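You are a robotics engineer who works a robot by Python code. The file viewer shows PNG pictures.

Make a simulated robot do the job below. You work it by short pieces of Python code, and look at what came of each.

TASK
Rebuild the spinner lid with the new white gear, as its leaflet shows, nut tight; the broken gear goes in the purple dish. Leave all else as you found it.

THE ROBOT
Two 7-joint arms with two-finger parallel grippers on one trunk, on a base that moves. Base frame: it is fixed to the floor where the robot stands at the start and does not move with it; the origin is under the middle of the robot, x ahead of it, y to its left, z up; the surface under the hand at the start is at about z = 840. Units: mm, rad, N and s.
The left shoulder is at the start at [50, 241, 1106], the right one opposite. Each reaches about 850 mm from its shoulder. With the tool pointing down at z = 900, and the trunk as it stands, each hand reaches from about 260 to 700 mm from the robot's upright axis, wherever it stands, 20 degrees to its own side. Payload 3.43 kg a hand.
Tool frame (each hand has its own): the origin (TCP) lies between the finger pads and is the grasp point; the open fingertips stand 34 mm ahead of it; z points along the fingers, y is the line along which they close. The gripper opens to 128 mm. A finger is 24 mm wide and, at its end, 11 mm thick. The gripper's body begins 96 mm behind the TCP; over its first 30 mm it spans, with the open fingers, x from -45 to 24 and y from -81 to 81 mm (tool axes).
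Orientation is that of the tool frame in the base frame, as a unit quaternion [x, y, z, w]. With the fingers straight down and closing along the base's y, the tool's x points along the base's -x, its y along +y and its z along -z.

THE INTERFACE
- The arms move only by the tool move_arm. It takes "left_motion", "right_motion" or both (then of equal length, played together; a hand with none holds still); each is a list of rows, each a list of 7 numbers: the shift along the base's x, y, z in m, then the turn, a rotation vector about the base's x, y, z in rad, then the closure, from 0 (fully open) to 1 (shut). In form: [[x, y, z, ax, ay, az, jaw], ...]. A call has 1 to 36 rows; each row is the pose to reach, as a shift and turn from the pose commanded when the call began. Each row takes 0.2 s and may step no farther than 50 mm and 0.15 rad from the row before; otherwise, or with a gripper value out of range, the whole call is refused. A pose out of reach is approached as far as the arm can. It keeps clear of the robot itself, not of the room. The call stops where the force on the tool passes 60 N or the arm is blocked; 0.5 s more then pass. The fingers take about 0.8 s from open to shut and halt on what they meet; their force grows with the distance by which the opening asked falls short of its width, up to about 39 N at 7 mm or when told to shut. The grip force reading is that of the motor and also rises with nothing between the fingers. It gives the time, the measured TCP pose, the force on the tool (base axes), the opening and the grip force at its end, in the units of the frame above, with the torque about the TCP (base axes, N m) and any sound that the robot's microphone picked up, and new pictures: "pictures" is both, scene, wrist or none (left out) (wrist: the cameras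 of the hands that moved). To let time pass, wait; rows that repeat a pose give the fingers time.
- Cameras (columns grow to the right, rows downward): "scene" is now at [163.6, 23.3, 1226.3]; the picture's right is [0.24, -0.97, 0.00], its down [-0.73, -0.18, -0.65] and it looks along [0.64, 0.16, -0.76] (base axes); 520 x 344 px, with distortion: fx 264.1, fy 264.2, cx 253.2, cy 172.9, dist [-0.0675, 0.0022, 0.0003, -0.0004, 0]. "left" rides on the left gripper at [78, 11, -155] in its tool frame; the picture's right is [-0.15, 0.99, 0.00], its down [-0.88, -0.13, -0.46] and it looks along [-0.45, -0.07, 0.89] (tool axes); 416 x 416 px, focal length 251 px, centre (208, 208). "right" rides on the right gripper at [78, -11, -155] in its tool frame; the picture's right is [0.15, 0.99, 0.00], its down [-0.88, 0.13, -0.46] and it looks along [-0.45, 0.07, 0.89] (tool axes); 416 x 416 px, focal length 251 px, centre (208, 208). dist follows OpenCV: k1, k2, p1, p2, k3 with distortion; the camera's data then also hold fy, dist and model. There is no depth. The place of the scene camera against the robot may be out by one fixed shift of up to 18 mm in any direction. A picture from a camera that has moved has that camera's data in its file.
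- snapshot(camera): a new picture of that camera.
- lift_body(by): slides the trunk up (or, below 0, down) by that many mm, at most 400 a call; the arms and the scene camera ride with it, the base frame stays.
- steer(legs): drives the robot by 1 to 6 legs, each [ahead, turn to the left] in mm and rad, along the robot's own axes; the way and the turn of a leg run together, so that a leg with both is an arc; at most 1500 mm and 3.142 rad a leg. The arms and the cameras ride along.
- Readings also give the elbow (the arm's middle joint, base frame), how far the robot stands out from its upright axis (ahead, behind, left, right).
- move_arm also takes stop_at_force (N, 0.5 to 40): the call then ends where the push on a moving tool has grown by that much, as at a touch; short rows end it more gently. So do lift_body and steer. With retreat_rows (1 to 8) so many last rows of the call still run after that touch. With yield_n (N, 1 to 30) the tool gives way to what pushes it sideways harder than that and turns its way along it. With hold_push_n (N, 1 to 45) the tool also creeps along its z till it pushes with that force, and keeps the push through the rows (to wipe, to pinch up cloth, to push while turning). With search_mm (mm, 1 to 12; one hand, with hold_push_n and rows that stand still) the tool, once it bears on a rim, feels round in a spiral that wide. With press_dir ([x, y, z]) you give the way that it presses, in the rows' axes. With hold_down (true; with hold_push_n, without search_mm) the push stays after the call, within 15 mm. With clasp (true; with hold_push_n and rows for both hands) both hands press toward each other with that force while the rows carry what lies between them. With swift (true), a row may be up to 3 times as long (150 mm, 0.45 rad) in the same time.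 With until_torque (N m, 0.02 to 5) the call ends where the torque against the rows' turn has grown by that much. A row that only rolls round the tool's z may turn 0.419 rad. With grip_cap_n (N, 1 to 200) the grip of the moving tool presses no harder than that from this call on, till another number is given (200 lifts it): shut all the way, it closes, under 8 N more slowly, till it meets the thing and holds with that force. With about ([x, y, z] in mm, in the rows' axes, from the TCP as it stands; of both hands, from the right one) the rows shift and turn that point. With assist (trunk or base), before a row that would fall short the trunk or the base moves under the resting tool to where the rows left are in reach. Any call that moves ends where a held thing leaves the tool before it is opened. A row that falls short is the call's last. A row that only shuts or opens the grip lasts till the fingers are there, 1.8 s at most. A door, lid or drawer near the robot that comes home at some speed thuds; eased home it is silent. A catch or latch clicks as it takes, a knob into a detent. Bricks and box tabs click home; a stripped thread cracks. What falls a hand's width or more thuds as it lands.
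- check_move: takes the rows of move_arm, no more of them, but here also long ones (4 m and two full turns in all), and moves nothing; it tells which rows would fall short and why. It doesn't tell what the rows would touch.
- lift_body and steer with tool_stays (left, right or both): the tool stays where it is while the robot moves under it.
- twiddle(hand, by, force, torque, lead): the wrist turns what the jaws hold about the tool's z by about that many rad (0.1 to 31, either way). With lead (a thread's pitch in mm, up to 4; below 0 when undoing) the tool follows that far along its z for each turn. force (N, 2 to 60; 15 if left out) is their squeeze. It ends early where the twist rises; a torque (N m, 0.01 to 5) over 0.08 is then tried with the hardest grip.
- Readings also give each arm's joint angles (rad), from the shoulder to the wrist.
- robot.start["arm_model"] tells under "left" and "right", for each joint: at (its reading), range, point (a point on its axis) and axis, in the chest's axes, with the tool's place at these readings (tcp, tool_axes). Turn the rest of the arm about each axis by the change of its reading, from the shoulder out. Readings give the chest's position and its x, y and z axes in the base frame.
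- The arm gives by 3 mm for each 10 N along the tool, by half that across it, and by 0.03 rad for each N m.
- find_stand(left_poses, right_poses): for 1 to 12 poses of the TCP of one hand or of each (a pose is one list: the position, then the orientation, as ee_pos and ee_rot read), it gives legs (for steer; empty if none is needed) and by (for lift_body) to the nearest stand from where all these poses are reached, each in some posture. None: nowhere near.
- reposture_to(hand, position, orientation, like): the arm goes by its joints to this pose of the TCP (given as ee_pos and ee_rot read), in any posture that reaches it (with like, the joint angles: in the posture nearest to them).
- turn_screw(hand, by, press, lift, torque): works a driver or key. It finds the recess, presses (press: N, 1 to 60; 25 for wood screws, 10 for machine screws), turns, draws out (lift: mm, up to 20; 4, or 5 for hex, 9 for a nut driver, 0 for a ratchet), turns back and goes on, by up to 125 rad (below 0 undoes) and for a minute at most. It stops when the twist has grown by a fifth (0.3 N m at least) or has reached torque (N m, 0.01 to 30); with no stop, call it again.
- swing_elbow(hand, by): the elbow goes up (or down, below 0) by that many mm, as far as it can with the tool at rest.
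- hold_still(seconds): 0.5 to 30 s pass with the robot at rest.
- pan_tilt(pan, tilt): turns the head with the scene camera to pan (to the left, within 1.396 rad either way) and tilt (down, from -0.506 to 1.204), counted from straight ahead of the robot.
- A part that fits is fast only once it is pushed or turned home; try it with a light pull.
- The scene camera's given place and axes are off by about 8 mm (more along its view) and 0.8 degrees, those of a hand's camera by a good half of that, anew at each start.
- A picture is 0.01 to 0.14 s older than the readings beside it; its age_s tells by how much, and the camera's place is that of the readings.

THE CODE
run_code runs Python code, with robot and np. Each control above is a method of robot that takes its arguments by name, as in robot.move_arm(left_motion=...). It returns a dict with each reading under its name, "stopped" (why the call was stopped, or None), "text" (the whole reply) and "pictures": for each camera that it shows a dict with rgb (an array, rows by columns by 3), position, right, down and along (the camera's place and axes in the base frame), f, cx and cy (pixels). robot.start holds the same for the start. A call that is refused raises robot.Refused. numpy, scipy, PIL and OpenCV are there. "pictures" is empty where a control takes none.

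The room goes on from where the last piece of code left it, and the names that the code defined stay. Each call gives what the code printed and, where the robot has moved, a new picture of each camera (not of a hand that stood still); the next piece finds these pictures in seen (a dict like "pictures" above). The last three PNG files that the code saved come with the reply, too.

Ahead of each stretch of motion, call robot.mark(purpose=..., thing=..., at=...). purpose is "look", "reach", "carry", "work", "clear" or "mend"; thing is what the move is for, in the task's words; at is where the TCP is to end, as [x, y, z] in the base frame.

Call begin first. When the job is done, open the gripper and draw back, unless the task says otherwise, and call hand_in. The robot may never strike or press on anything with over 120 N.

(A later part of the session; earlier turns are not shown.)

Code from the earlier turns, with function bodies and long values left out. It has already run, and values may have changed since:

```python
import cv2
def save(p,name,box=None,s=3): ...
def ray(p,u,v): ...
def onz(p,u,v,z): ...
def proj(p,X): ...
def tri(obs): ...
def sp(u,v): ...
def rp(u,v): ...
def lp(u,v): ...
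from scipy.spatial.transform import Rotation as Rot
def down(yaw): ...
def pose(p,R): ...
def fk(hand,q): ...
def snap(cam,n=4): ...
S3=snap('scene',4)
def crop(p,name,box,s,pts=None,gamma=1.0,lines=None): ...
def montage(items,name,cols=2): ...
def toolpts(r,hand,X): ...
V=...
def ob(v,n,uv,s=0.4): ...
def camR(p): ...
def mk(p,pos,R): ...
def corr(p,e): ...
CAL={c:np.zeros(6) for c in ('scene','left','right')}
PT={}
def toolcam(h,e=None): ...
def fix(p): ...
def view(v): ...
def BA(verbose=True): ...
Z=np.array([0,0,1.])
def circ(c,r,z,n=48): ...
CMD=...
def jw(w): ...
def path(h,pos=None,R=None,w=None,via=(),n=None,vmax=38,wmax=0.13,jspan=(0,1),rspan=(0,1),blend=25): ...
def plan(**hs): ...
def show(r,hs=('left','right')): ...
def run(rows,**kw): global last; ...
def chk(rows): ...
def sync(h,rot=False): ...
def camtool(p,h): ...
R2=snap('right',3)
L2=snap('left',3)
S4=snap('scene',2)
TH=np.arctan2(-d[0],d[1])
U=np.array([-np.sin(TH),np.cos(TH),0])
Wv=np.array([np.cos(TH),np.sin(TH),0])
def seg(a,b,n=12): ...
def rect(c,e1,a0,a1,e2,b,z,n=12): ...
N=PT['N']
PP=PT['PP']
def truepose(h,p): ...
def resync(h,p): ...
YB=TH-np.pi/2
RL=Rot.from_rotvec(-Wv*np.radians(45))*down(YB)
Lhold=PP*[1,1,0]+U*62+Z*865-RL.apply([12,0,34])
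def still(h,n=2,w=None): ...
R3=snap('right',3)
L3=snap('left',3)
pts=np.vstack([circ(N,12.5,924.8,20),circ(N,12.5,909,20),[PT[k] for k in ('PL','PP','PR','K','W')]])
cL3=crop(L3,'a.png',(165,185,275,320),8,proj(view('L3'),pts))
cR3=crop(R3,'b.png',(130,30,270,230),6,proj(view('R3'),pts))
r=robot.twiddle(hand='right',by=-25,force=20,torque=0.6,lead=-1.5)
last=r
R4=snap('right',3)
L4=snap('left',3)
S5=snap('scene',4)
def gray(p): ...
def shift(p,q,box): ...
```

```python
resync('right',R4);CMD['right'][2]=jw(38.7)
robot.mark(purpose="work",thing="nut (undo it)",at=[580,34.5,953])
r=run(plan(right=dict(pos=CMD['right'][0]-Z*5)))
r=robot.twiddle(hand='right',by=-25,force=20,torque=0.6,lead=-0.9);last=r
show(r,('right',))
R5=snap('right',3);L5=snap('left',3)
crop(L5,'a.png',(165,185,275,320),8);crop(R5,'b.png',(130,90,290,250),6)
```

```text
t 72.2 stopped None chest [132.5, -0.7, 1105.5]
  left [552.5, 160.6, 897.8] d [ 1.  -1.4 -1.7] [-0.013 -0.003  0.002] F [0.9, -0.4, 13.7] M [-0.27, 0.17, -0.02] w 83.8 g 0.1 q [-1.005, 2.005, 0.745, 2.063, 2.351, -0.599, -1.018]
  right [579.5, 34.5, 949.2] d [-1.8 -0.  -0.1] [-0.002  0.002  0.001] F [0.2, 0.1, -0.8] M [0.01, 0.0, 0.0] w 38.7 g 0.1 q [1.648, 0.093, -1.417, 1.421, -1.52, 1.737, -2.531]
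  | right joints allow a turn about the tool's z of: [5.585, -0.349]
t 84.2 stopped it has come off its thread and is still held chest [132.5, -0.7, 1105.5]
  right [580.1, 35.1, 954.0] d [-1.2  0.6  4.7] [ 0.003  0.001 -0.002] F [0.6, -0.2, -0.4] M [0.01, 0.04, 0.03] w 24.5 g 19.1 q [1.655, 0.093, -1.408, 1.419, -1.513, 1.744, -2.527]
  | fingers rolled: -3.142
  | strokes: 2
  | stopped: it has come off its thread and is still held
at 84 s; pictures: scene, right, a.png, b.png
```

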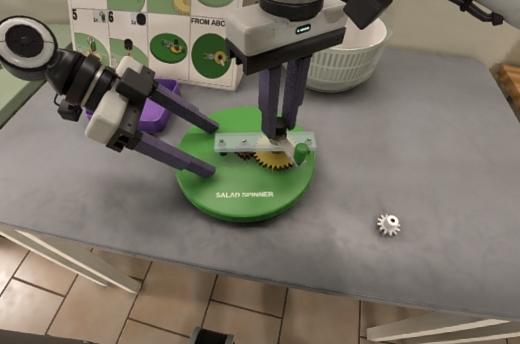

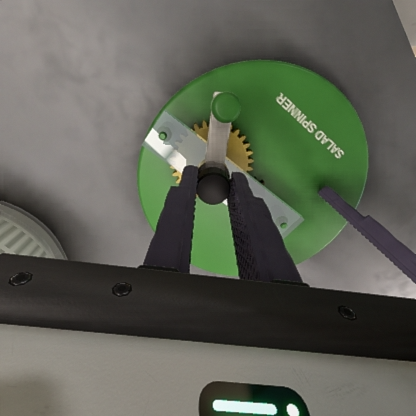

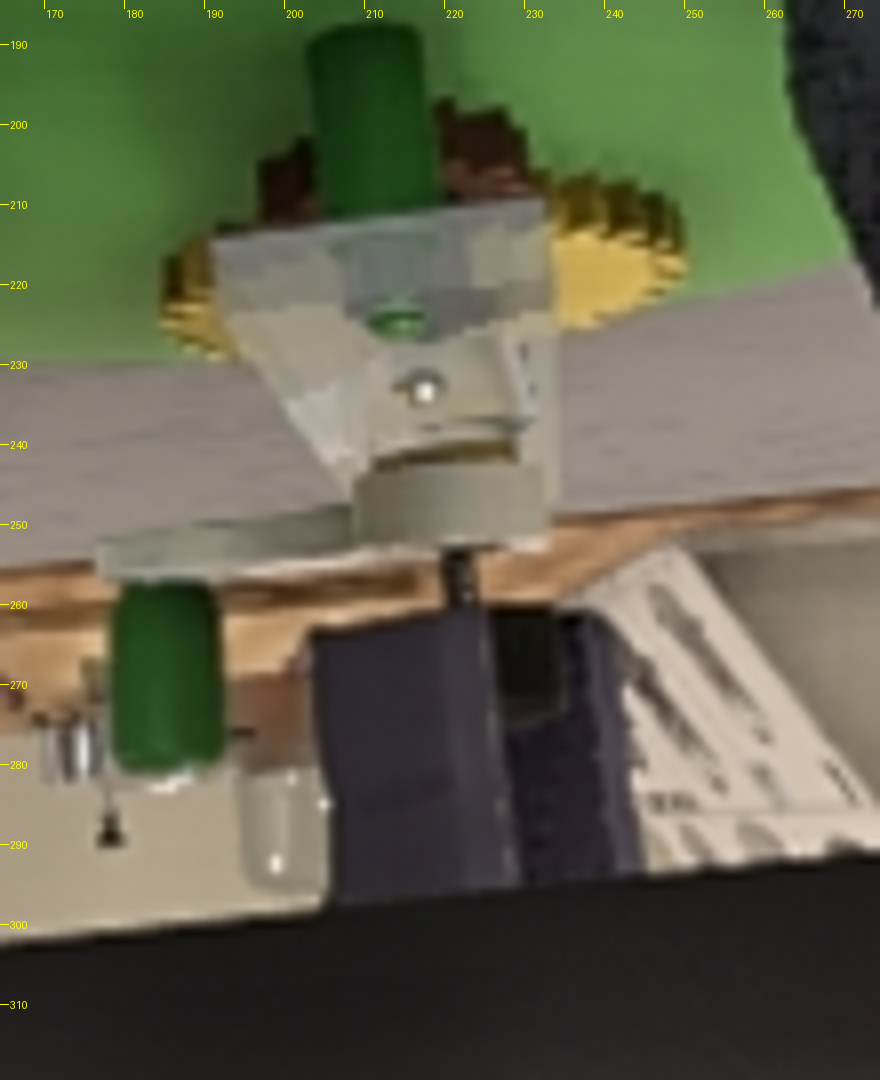

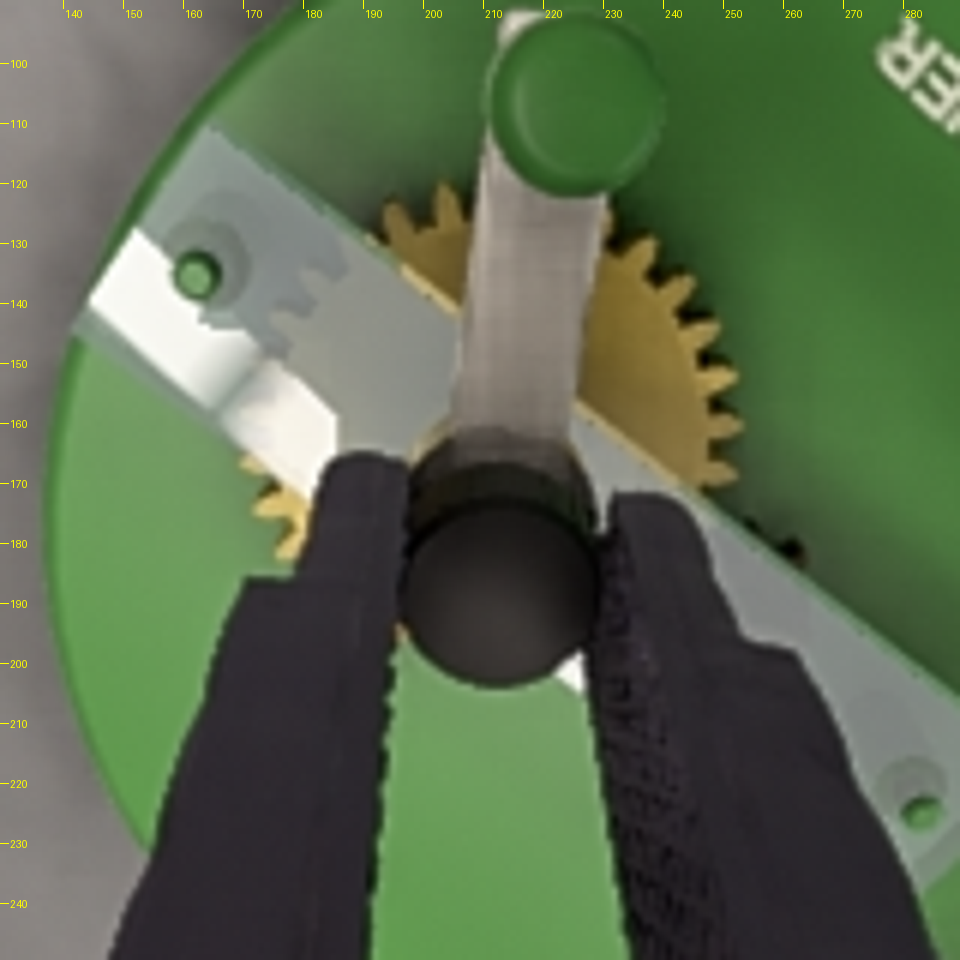

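```python
resync('right',R5);print(CMD['right'][0]);NUTOFF=[CMD['right'][0].copy(),CMD['right'][1]]
CMD['right'][2]=jw(21)
p=CMD['right'][0];NUTP=np.array([575,-95,881.])
robot.mark(purpose="carry",thing="nut",at=[575,-95,876])
rows=plan(right=dict(pos=NUTP,R=down(0.3),via=[p+Z*38,[585,-60,990],[575,-95,950]],rspan=(0.12,0.85),vmax=32,blend=20))
chk(rows)
r=run(rows)
def lin(h,d,n,w=None,rv=(0,0,0)):
    j=CMD[h][2] if w is None else jw(w)
    return {h:np.array([[*(np.array(d,float)*k/n/1000),*(np.array(rv,float)*k/n),j] for k in range(1,n+1)])}
r=run(lin('right',[0,0,-9],5),stop_at_force=2.5)
R6=snap('right',2);crop(R6,'b.png',(130,90,290,250),6);print(camtool(R6,'right')[0])
L6=snap('left',3);crop(L6,'a.png',(165,185,275,320),8)
```

```text
[580.04340105  34.6552363  954.45845817]
every row is in reach
t 86.8 stopped None chest [132.5, -0.7, 1105.5]
  left [552.3, 160.7, 897.8] d [ 0.8 -1.3 -1.7] [-0.014 -0.003  0.001] F [0.6, 0.0, 13.1] M [-0.25, 0.16, -0.03] w 83.9 g 0.0 q [-1.005, 2.004, 0.745, 2.063, 2.351, -0.599, -1.018]
  right [573.4, -95.9, 880.4] d [-1.6 -0.9 -0.6] [-0.003  0.004  0.003] F [0.4, -0.6, 0.3] M [0.01, 0.03, -0.01] w 24.5 g 18.8 q [1.56, 0.51, -1.522, 1.766, -1.569, 1.618, -2.187]
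  | right joints allow a turn about the tool's z of: [5.061, -0.698]
t 88.5 stopped stopped in row 5 (right hand): the force on the tool changed by as much as was asked; the commanded pose now lies on the row's line, as far along as the tool got chest [132.5, -0.7, 1105.5]
  left [552.4, 160.6, 897.8] d [ 0.9 -1.4 -1.7] [-0.014 -0.003  0.001] F [-0.9, 0.4, 14.7] M [-0.27, 0.15, 0.02] w 83.9 g 0.1 q [-1.005, 2.005, 0.745, 2.063, 2.351, -0.599, -1.018]
  right [575.5, -95.2, 874.8] d [ 0.5 -0.2  2.8] [-0.001  0.004  0.003] F [0.8, -0.1, 0.1] M [0.01, 0.0, -0.01] w 24.5 g 19.2 q [1.55, 0.508, -1.529, 1.763, -1.58, 1.607, -2.189]
  | right joints allow a turn about the tool's z of: [5.061, -0.698]
  | stopped in row 5 (right hand): the force on the tool changed by as much as was asked; the commanded pose now lies on the row's line, as far along as the tool got
[576.68269505 -95.54197338 874.15921149]
at 88 s; pictures: scene, right, b.png, a.png
```

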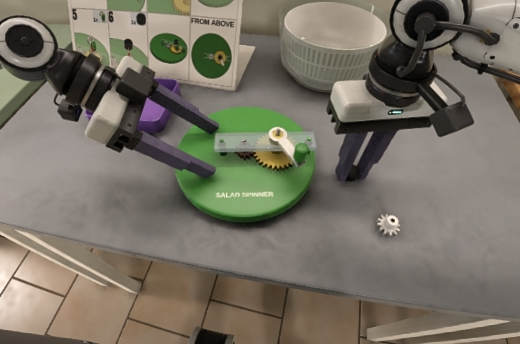

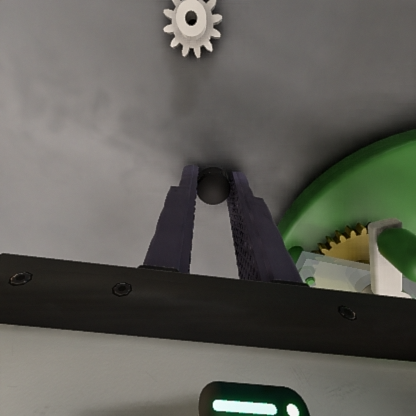

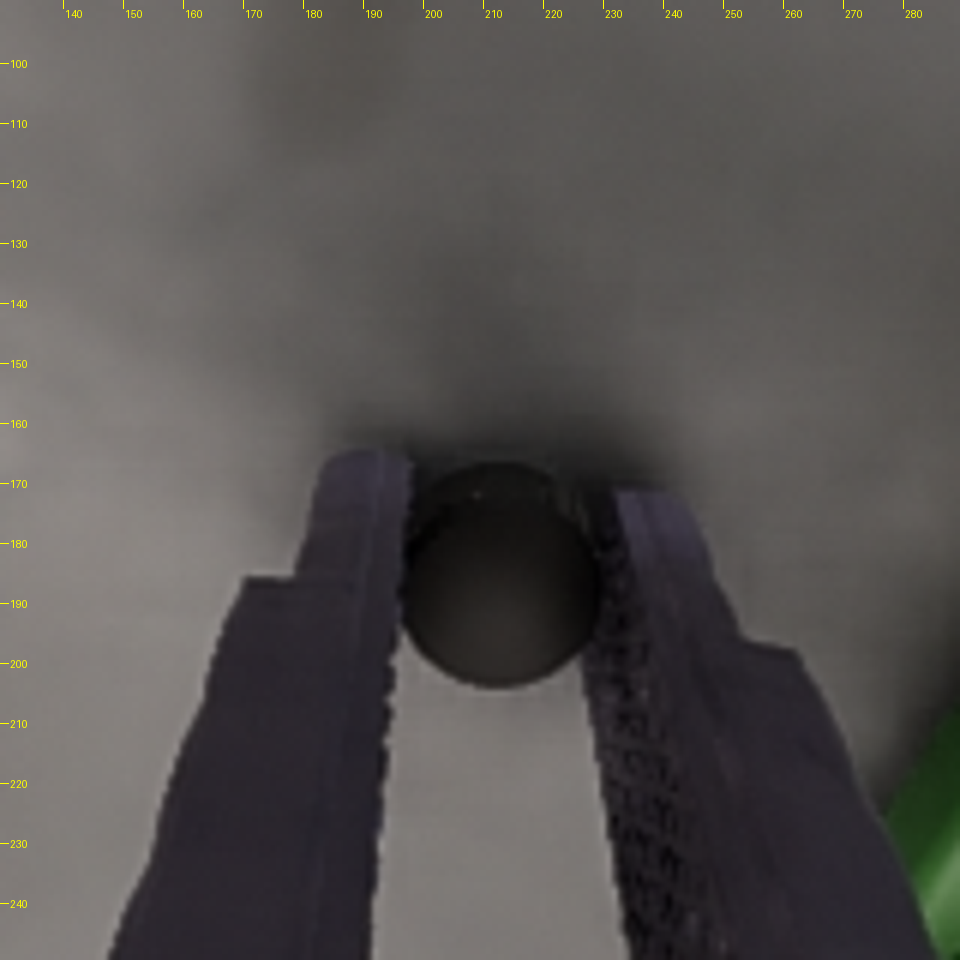

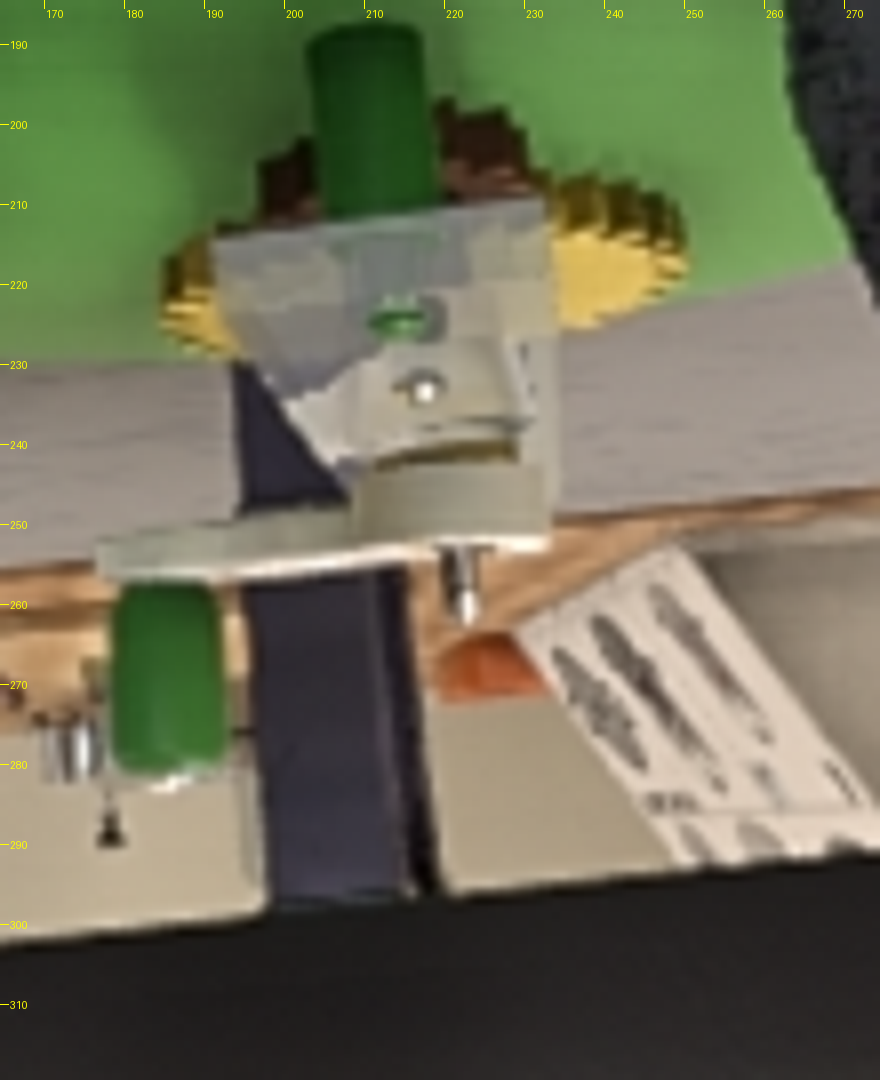

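```python
CMD['right'][0][2]=874.6
NUTSET=[CMD['right'][0].copy(),CMD['right'][1]]
robot.mark(purpose="clear",thing="nut",at=[575,-95,900])
r=run(still('right',2,w=40))
R7=snap('right',2)
robot.mark(purpose="reach",thing="crank",at=[579.5,34.8,935])
YK=0.74
r=run(plan(right=dict(pos=[579.5,34.8,935.5],R=down(YK),w=42,via=[[577,-93,985],[579.5,34.8,990]],rspan=(0.12,0.75),vmax=32,blend=35)))
R8=snap('right',4);cR8=crop(R8,'b.png',(150,80,280,230),8);print(camtool(R8,'right')[0])
L8=snap('left',3);crop(L8,'a.png',(165,185,275,320),8);crop(R7,'c.png',(130,90,290,250),4)
```

```text
t 89.4 stopped None chest [132.4, -0.7, 1105.5]
  left [552.4, 160.6, 897.8] d [ 0.9 -1.4 -1.7] [-0.014 -0.003  0.001] F [0.6, -0.2, 12.9] M [-0.24, 0.15, -0.03] w 83.9 g 0.1 q [-1.005, 2.005, 0.745, 2.063, 2.351, -0.599, -1.018]
  right [574.2, -96.1, 874.6] d [-0.8 -1.1  0. ] [-0.     0.002  0.003] F [0.7, 0.0, 0.1] M [-0.02, -0.02, 0.03] w 39.4 g 0.1 q [1.548, 0.51, -1.529, 1.766, -1.581, 1.606, -2.187]
  | left_mean force: [0.05, 0.18, 13.41]
  | right_mean force: [-0.25, -0.1, 0.36]
  | right joints allow a turn about the tool's z of: [5.061, -0.698]
t 92.5 stopped None chest [132.4, -0.6, 1105.5]
  left [552.4, 160.7, 897.8] d [ 0.9 -1.3 -1.7] [-0.014 -0.003  0.001] F [-0.5, -0.6, 12.7] M [-0.24, 0.16, 0.0] w 83.9 g 0.0 q [-1.005, 2.005, 0.745, 2.063, 2.351, -0.599, -1.018]
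  right [579.9, 34.7, 934.7] d [ 0.4 -0.1 -0.8] [-0.005  0.002  0.005] F [0.1, 0.5, 0.2] M [0.0, -0.02, -0.01] w 42.5 g 0.0 q [1.653, 0.093, -1.464, 1.426, -1.504, 1.7, -2.543]
  | right joints allow a turn about the tool's z of: [5.585, -0.349]
[579.37175491  33.32771885 935.2341738 ]
at 92 s; pictures: scene, right, b.png, a.png, c.png
```

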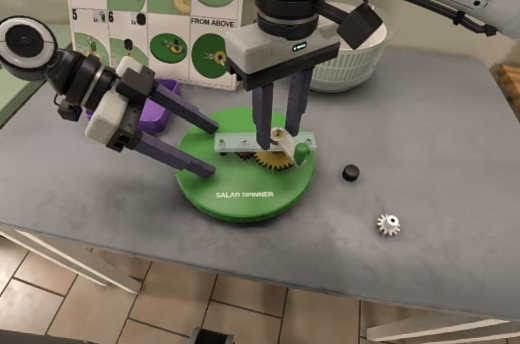

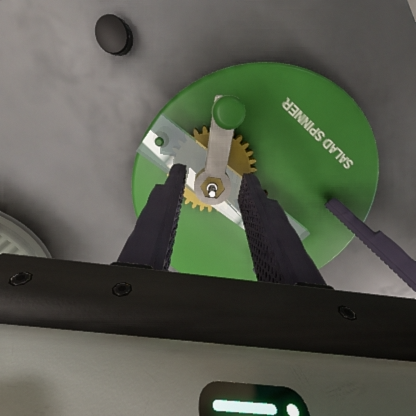

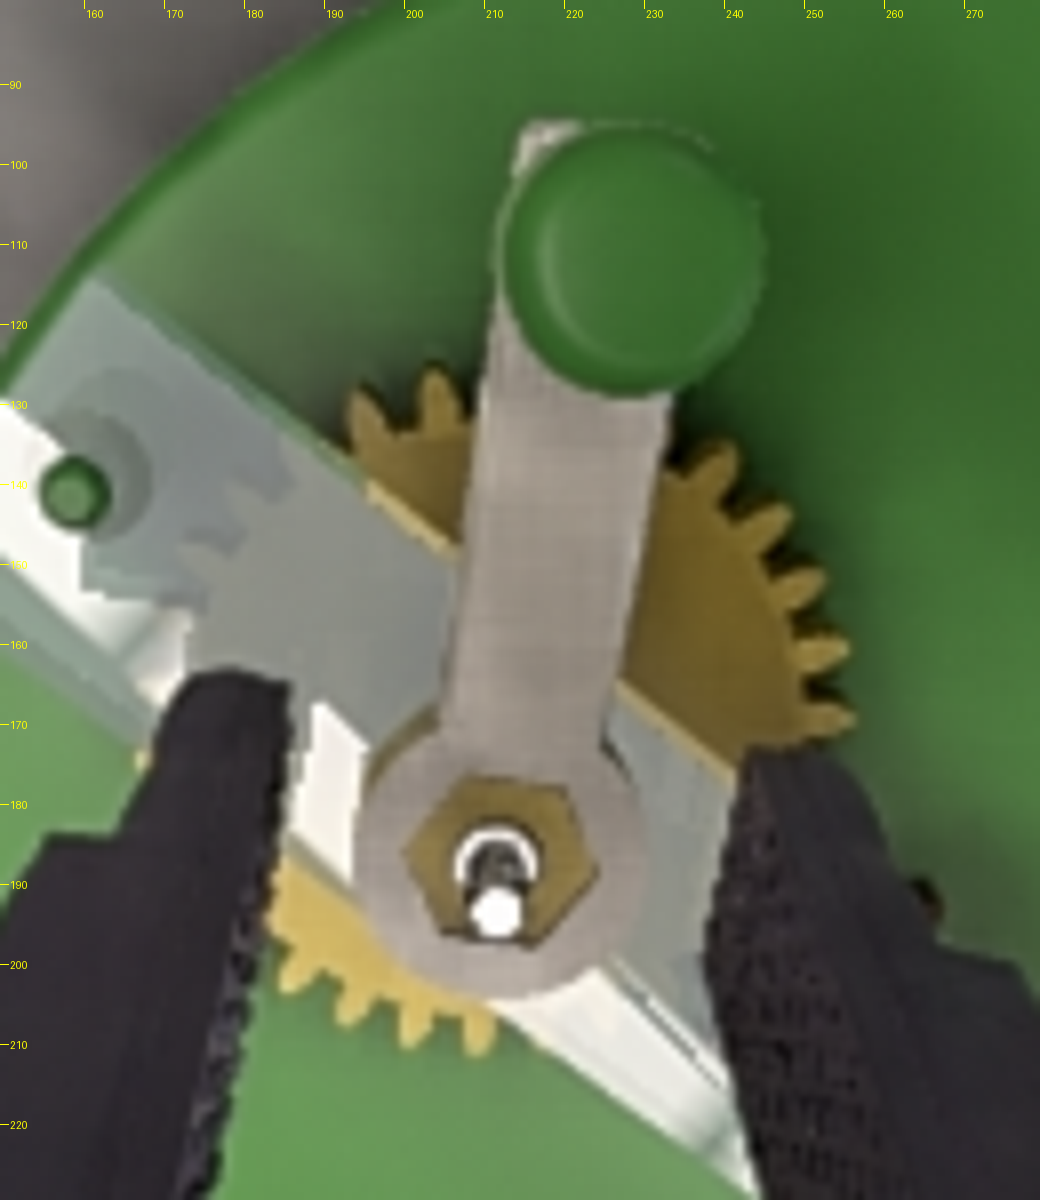

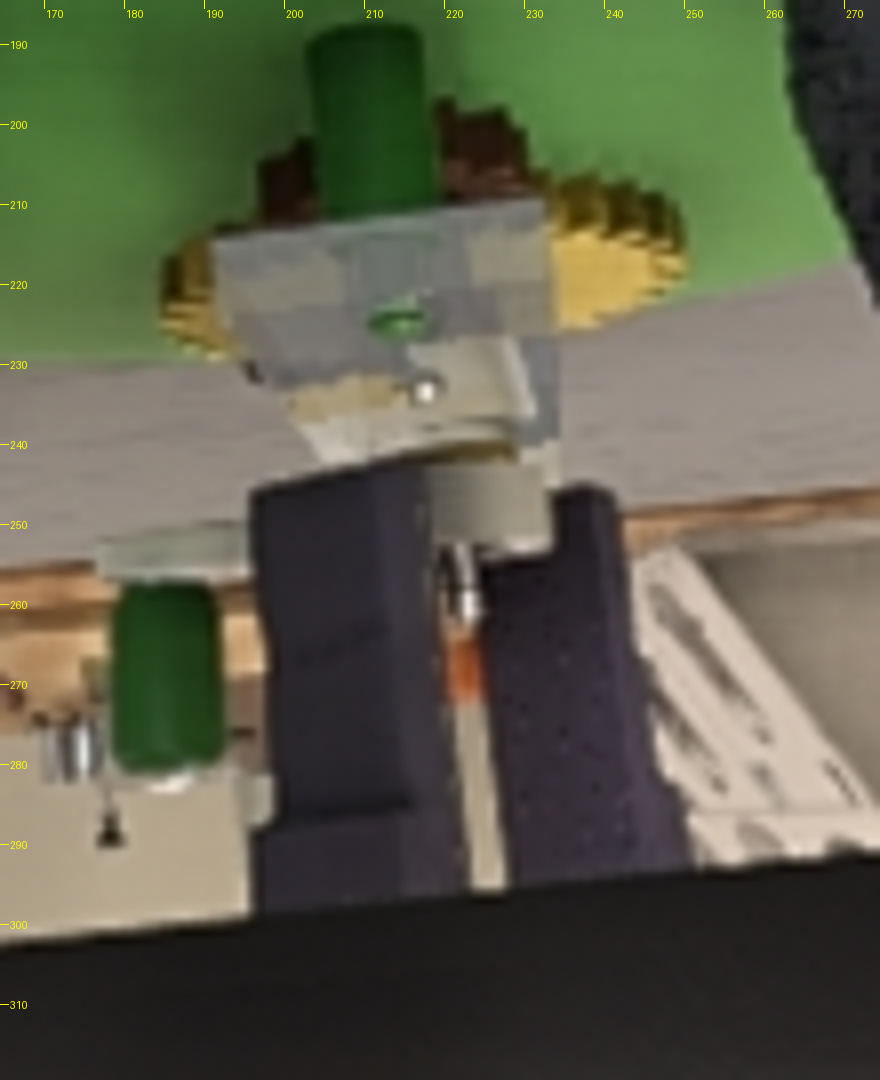

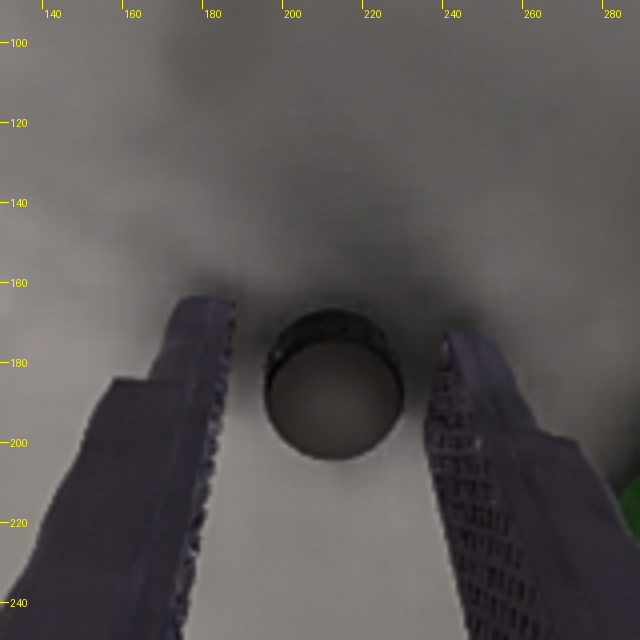

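```python
CRK0=[CMD['right'][0].copy(),CMD['right'][1]]
r=run(still('right',1,w=0),grip_cap_n=30)
R9=snap('right',3)
robot.mark(purpose="carry",thing="crank",at=[640,-165,876])
r=run(lin('right',[0,0,30],6),stop_at_force=10)
R10=snap('right',3);L10=snap('left',3)
montage([(R9,(170,80,260,230),7),(R10,(170,80,260,230),7)],'b.png');crop(L10,'a.png',(165,185,275,320),8)
```

```text
t 93.6 stopped None chest [132.4, -0.7, 1105.5]
  left [552.4, 160.6, 897.8] d [ 0.9 -1.4 -1.7] [-0.014 -0.003  0.001] F [0.3, -0.2, 13.6] M [-0.24, 0.12, 0.0] w 83.9 g 0.0 q [-1.005, 2.005, 0.745, 2.063, 2.351, -0.599, -1.018]
  right [579.8, 34.2, 934.8] d [ 0.3 -0.6 -0.7] [ 0.003 -0.001  0.005] F [0.2, -0.5, 0.2] M [0.02, 0.01, -0.01] w 29.1 g 26.3 q [1.651, 0.101, -1.463, 1.438, -1.508, 1.693, -2.539]
  | left_mean force: [-0.12, 0.21, 13.6]
  | right_mean force: [0.28, -0.13, 0.06]
  | right joints allow a turn about the tool's z of: [5.585, -0.349]
t 95.1 stopped None chest [132.4, -0.7, 1105.5]
  left [552.4, 160.6, 897.8] d [ 0.9 -1.4 -1.7] [-0.014 -0.003  0.001] F [-0.4, 0.4, 14.5] M [-0.28, 0.19, 0.0] w 83.9 g 0.0 q [-1.005, 2.005, 0.745, 2.063, 2.351, -0.599, -1.018]
  right [578.6, 34.2, 965.8] d [-0.9 -0.6  0.3] [ 0.001 -0.002  0.005] F [-0.2, -0.2, -0.6] M [-0.01, -0.01, 0.05] w 29.1 g 26.6 q [1.698, 0.089, -1.429, 1.407, -1.47, 1.74, -2.55]
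  | right joints allow a turn about the tool's z of: [6.109, -0.349]
at 95 s; pictures: scene, right, b.png, a.png
```

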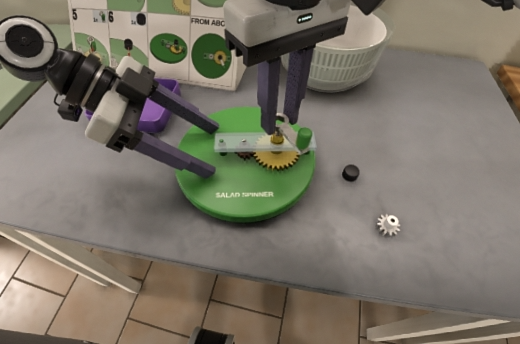

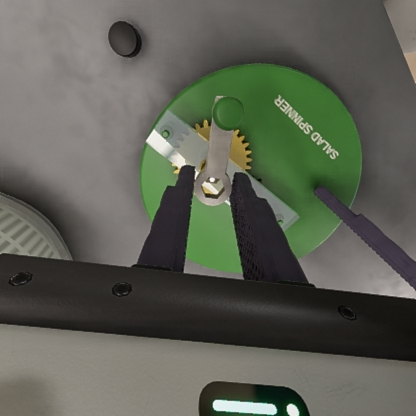

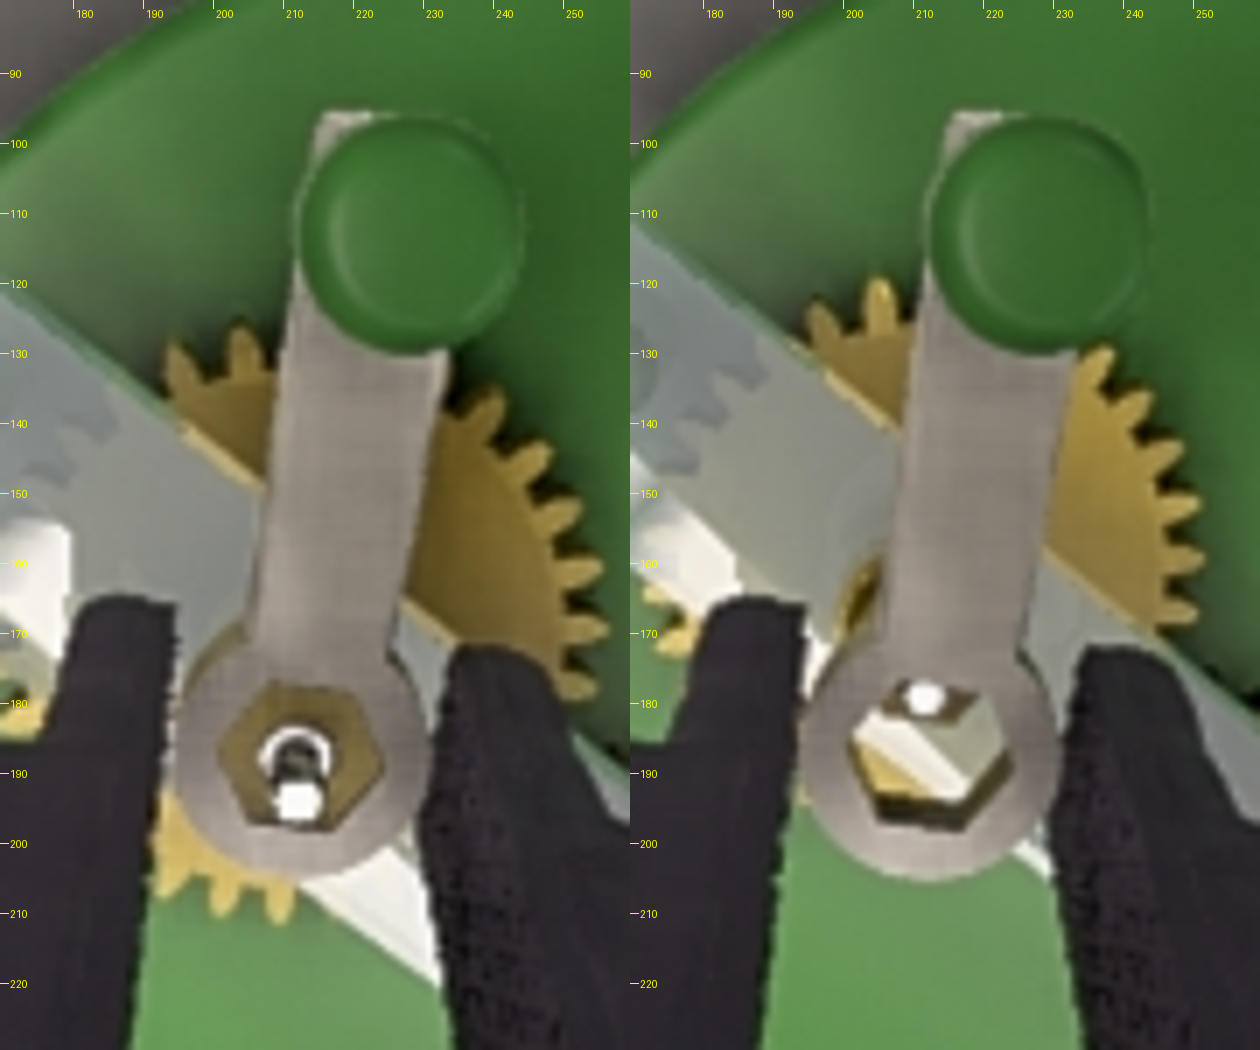

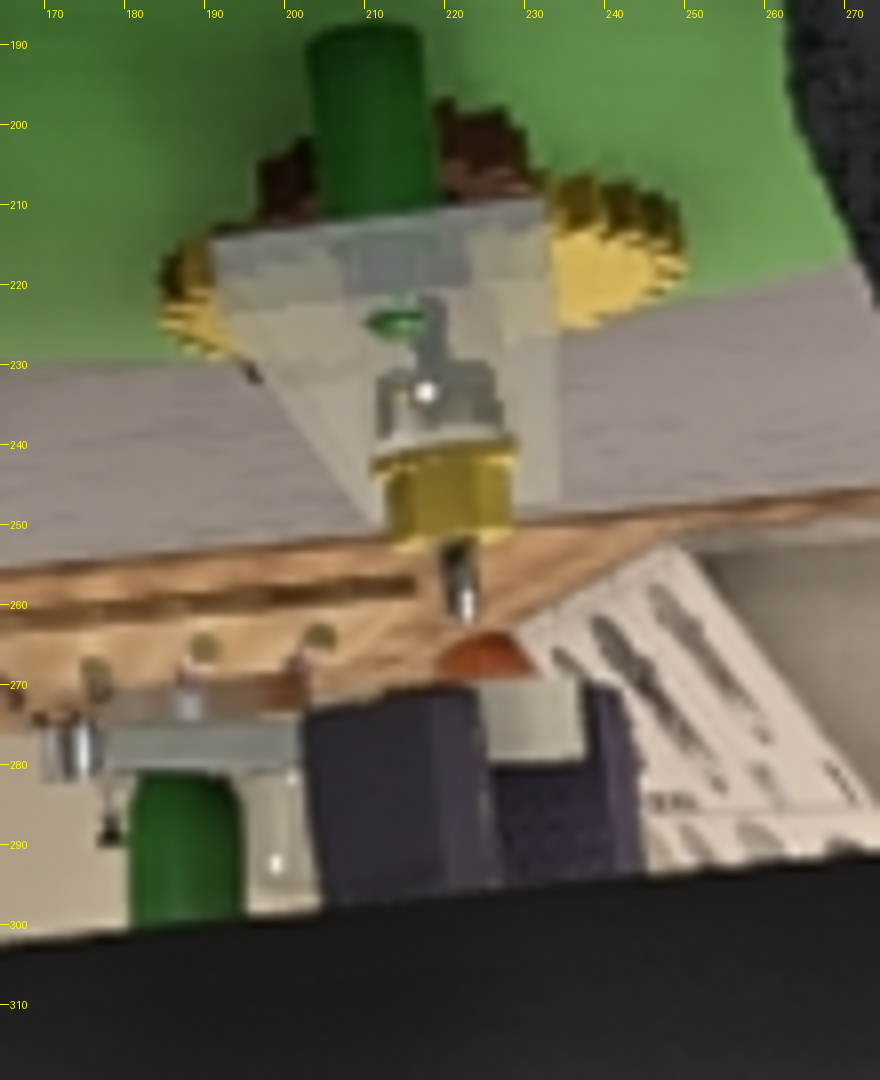

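```python
print('bowl',[onz(view('S3'),u,v,z).round() for u,v,z in [(325,92,845),(281,25,965),(393,35,965),(335,62,965)]],'board',onz(view('S3'),510,90,845).round())
def lean(yaw,t): return down(yaw)*Rot.from_rotvec([0,-t,0])
p=CMD['right'][0]
rows=plan(right=dict(pos=[630,-180,881],R=lean(0.3,0.05),via=[[590,-25,975],[630,-180,960]],rspan=(0.1,0.85),vmax=32,blend=35))
r=run(rows)
r=run(lin('right',[0,0,-9],5),stop_at_force=2.5)
R11=snap('right',3);print(camtool(R11,'right')[0])
montage([(R10,(170,80,260,230),7),(R11,(170,80,260,230),7)],'b.png');
```

```text
bowl [array([786., -45., 845.]), array([816.,  64., 965.]), array([ 825., -149.,  965.]), array([706., -40., 965.])] board [ 897. -486.  845.]
t 98.1 stopped None chest [132.9, 0.3, 1106.1]
  left [552.3, 160.7, 897.8] d [ 0.8 -1.3 -1.7] [-0.014 -0.003  0.001] F [-0.1, 0.6, 13.3] M [-0.25, 0.13, -0.02] w 83.9 g 0.2 q [-1.007, 2.005, 0.745, 2.063, 2.351, -0.597, -1.019]
  right [630.6, -180.6, 880.4] d [ 0.6 -0.6 -0.6] [-0.     0.003  0.005] F [0.0, 0.2, -1.3] M [-0.01, 0.03, 0.01] w 29.1 g 26.6 q [1.534, 0.684, -1.489, 1.662, -1.62, 1.595, -2.47]
  | right joints allow a turn about the tool's z of: [5.411, -0.524]
t 99.6 stopped stopped in row 5 (right hand): the force on the tool changed by as much as was asked; the commanded pose now lies on the row's line, as far along as the tool got chest [132.9, 0.3, 1106.0]
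  left [552.4, 160.6, 897.8] d [ 0.9 -1.4 -1.7] [-0.014 -0.003  0.001] F [0.0, -0.8, 13.6] M [-0.25, 0.13, -0.01] w 83.9 g 0.1 q [-1.007, 2.005, 0.745, 2.063, 2.351, -0.597, -1.019]
  right [630.2, -179.9, 876.9] d [0.2 0.1 4.9] [-0.     0.003  0.005] F [0.1, -1.0, -1.0] M [-0.02, -0.01, 0.0] w 29.1 g 26.5 q [1.525, 0.684, -1.492, 1.663, -1.628, 1.587, -2.468]
  | right joints allow a turn about the tool's z of: [5.411, -0.524]
  | stopped in row 5 (right hand): the force on the tool changed by as much as was asked; the commanded pose now lies on the row's line, as far along as the tool got
[ 630.79769072 -180.86531903  875.49272639]
at 100 s; pictures: scene, right, b.png
```

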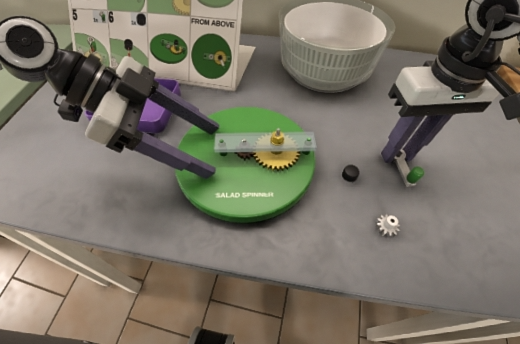

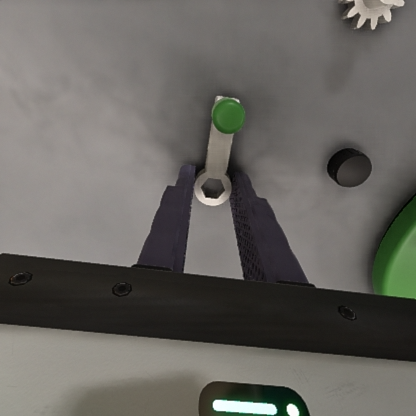

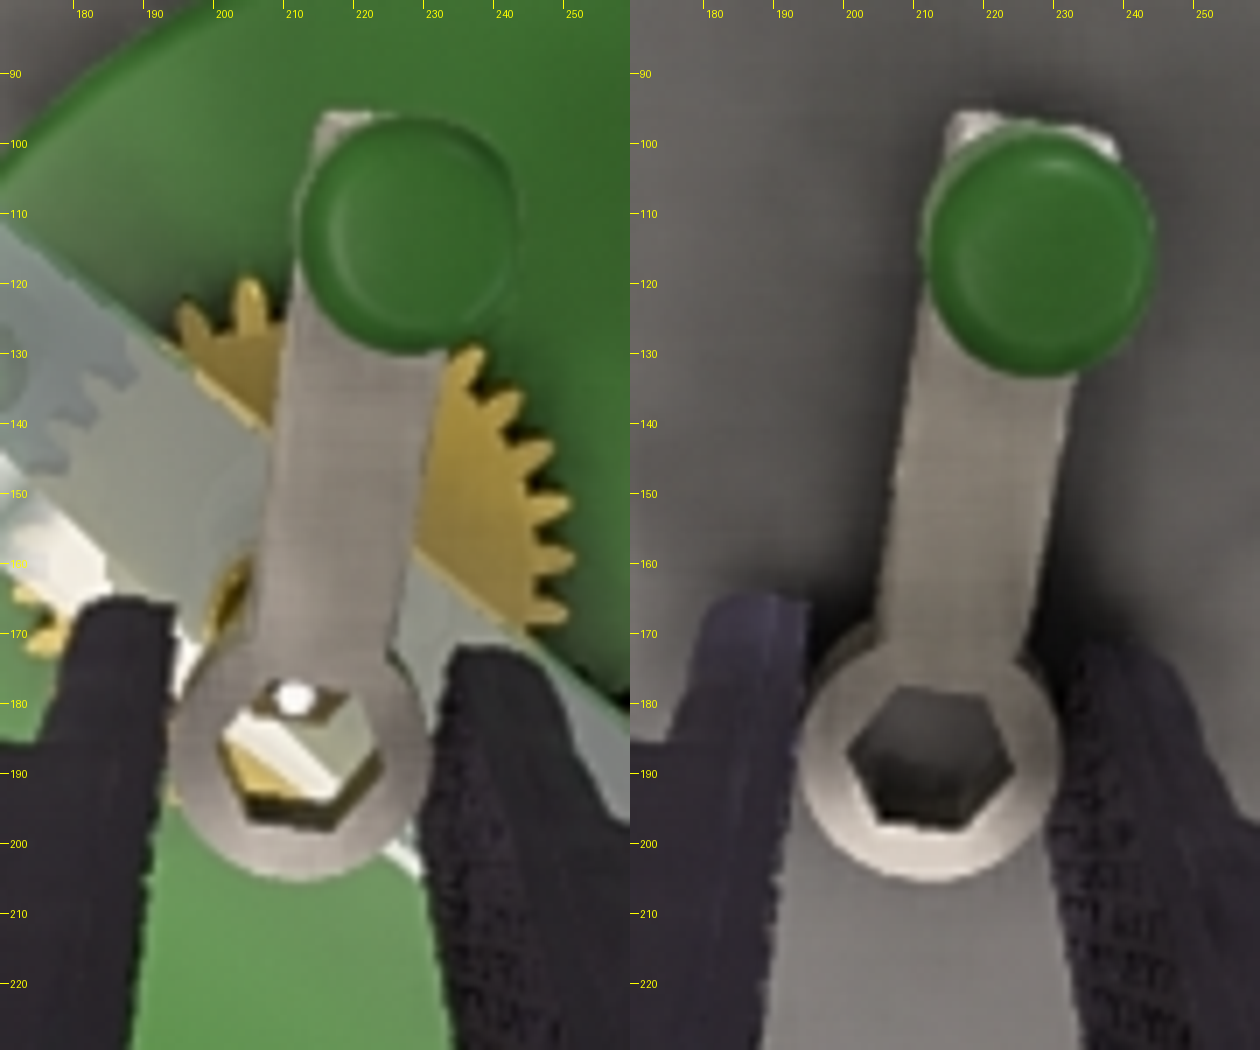

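```python
CMD['right'][0][2]=876.3
CRKSET=[CMD['right'][0].copy(),CMD['right'][1]]
robot.mark(purpose="clear",thing="crank",at=[630,-180,930])
r=run(still('right',1,w=44))
R12=snap('right',3)
BRP=np.array([579.7,34.4,0])+U*19+Z*920
robot.mark(purpose="reach",thing="clear bridge",at=BRP.round(1).tolist())
r=run(plan(right=dict(pos=BRP,R=down(YB-0.004),w=48,via=[[628,-178,985],BRP+Z*70],rspan=(0.12,0.8),vmax=34,blend=35,wmax=0.145)))
R13=snap('right',4);cR13=crop(R13,'b.png',(150,30,290,275),5);print(camtool(R13,'right')[0])
L13=snap('left',3);crop(L13,'a.png',(165,185,275,320),8);montage([(R11,(170,80,260,230),6),(R12,(170,80,260,230),6)],'c.png');
```

```text
t 100.6 stopped None chest [132.8, 0.3, 1106.1]
  left [552.4, 160.6, 897.8] d [ 0.9 -1.4 -1.7] [-0.014 -0.003  0.001] F [-0.3, 0.7, 12.9] M [-0.25, 0.18, 0.01] w 83.9 g 0.0 q [-1.007, 2.005, 0.745, 2.063, 2.351, -0.597, -1.019]
  right [630.0, -180.3, 876.4] d [ 0.  -0.3  0.1] [-0.     0.003  0.005] F [-0.6, 0.9, 0.5] M [0.03, 0.06, 0.03] w 43.7 g 0.0 q [1.524, 0.686, -1.492, 1.665, -1.63, 1.585, -2.468]
  | left_mean force: [-0.03, -0.05, 13.64]
  | right_mean force: [-0.08, 0.2, 0.22]
  | right joints allow a turn about the tool's z of: [5.411, -0.524]
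t 105.8 stopped None chest [132.8, 0.4, 1106.3]
  left [552.3, 160.7, 897.8] d [ 0.8 -1.3 -1.7] [-0.014 -0.003  0.001] F [0.0, 0.5, 13.6] M [-0.26, 0.14, 0.01] w 83.9 g 0.0 q [-1.007, 2.005, 0.745, 2.063, 2.351, -0.597, -1.019]
  right [575.5, 52.8, 919.0] d [-0.2 -0.2 -1. ] [-0.001 -0.002  0.003] F [-0.3, 0.7, 0.4] M [0.01, -0.02, -0.02] w 46.5 g 0.0 q [1.67, 0.049, -1.541, 1.4, -1.48, 1.621, -0.426]
  | right joints allow a turn about the tool's z of: [3.491, -2.443]
[574.71592485  52.44167476 919.17085488]
at 106 s; pictures: scene, right, b.png, a.png, c.png
```

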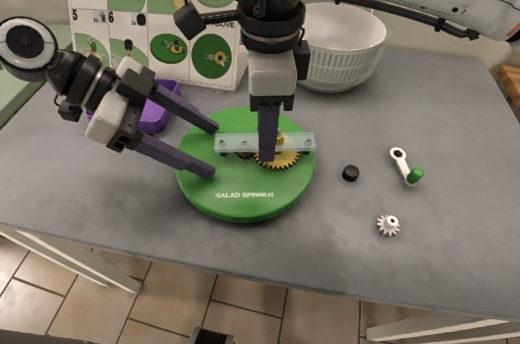

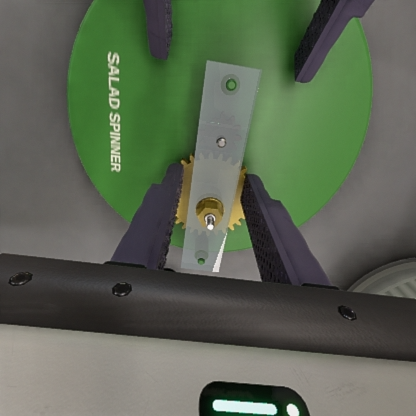

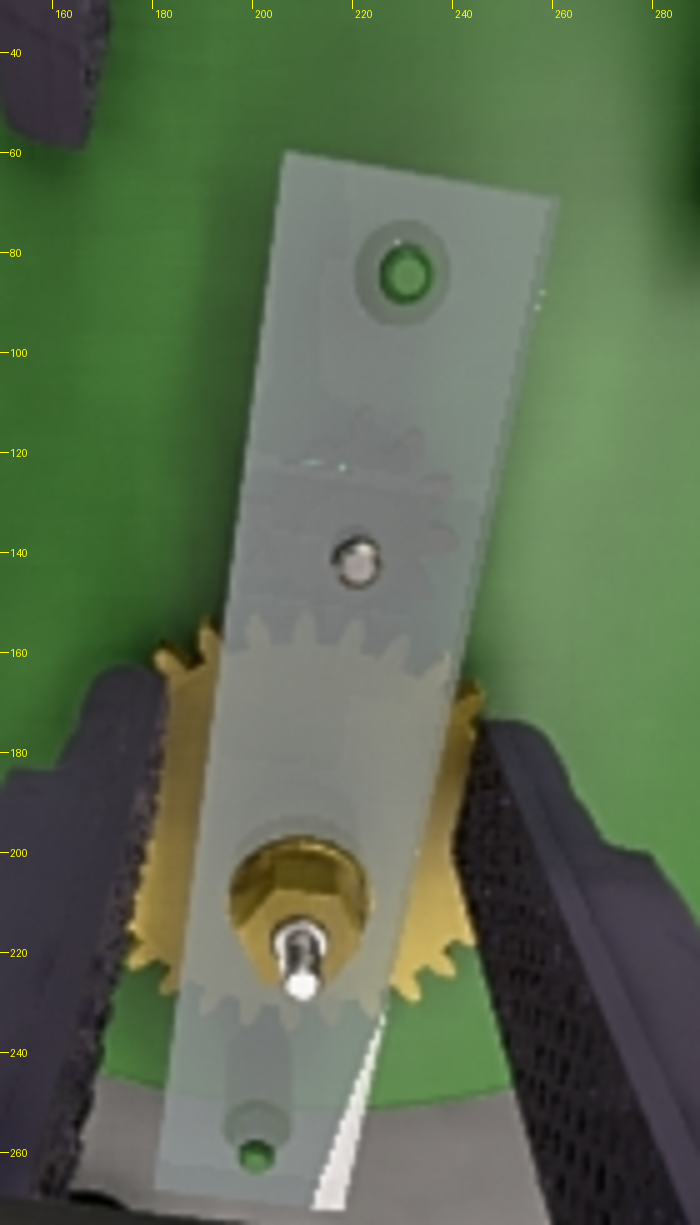

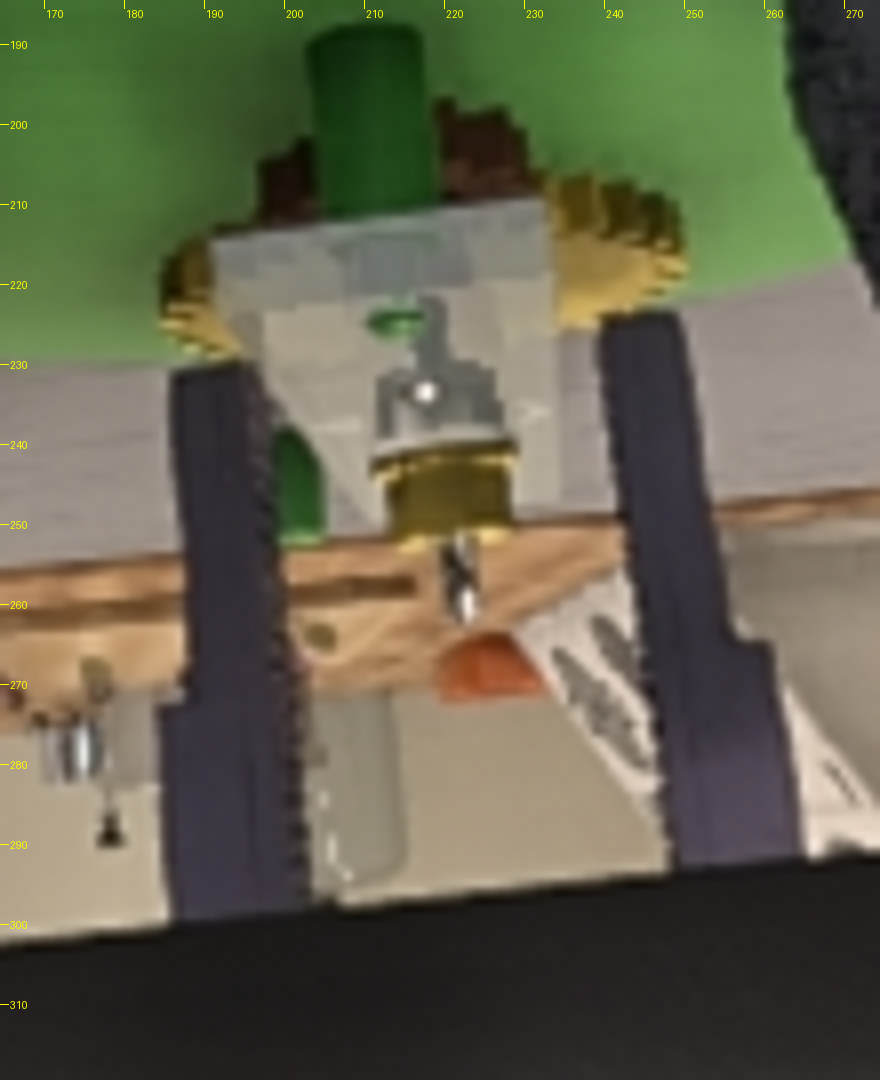

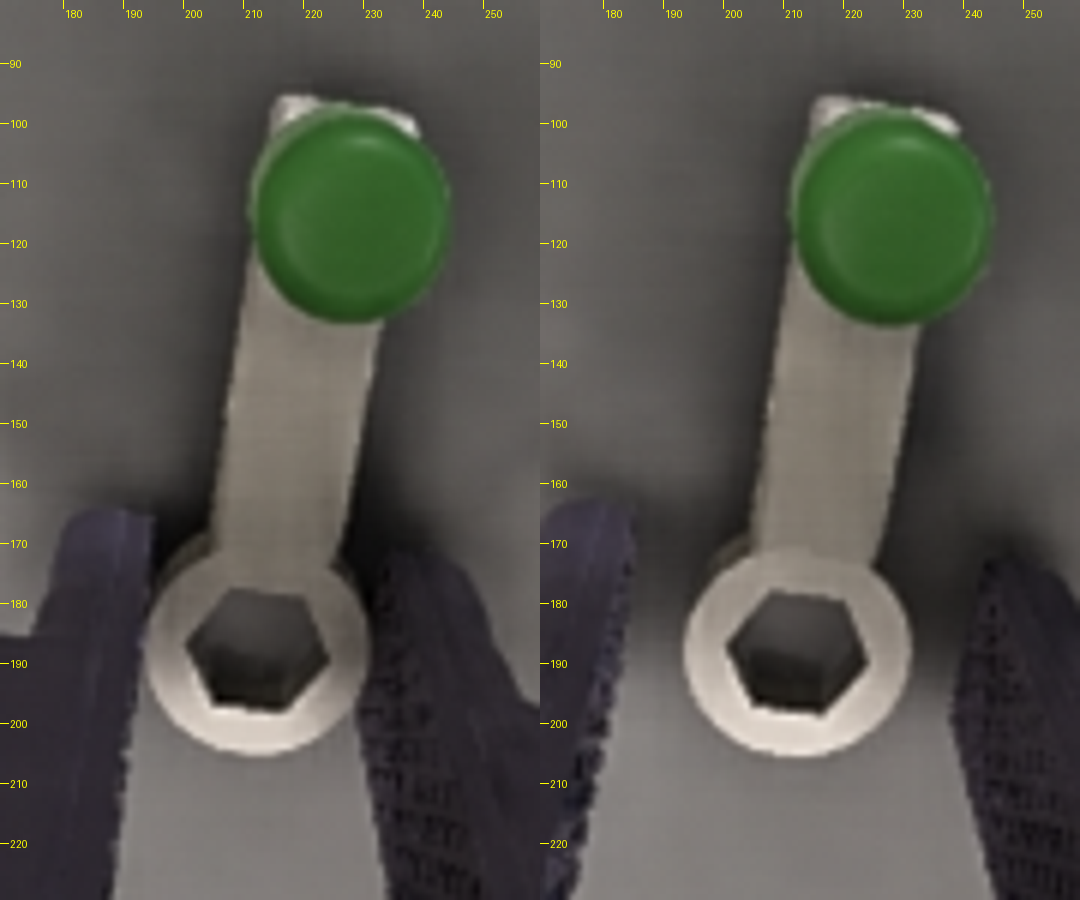

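```python
def intool(h,uv,z):
    o,d=ray(toolcam(h),*uv);return o+d*(z-o[2])/d[2]
F13={n:cR13(*xy) for n,xy in dict(PL=(407,273),PP=(357,564),PR=(256,1158)).items()}
T13={n:intool('right',uv,22) for n,uv in F13.items()};print(T13)
d=T13['PL']-T13['PR'];ang=np.arctan2(d[1],d[0]);off=(T13['PL'][1]+T13['PR'][1])/2;print(ang,off,np.linalg.norm(d))
if abs(ang)<0.012 and abs(off)<0.7:
    r=run(still('right',1,w=0),grip_cap_n=200)
    R14=snap('right',4);cR14=crop(R14,'b.png',(150,30,290,275),5);L14=snap('left',3)
```

```text
{'PL': array([70.2617496 ,  0.12275845, 22.        ]), 'PP': array([34.63627817,  0.13520332, 22.        ]), 'PR': array([-67.67728755,   0.3513774 ,  22.        ])}
-0.0016573896704047619 0.23706792302372826 137.93922661183552
t 106.9 stopped None chest [132.9, 0.4, 1106.3]
  left [552.3, 160.7, 897.8] d [ 0.8 -1.3 -1.7] [-0.014 -0.003  0.001] F [0.5, 0.3, 14.3] M [-0.24, 0.11, -0.01] w 83.9 g 0.2 q [-1.007, 2.005, 0.745, 2.063, 2.351, -0.597, -1.019]
  right [573.5, 51.6, 920.5] d [-2.2 -1.4  0.5] [ 0.002 -0.007  0.002] F [1.0, 1.4, 1.8] M [-0.02, -0.03, -0.03] w 33.2 g 38.9 q [1.672, 0.052, -1.541, 1.408, -1.482, 1.62, -0.422]
  | left_mean force: [-0.02, -0.03, 13.48]
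  | right_mean force: [0.21, 0.24, 0.28]
  | right joints allow a turn about the tool's z of: [3.491, -2.443]
at 107 s; pictures: scene, right, b.png
```

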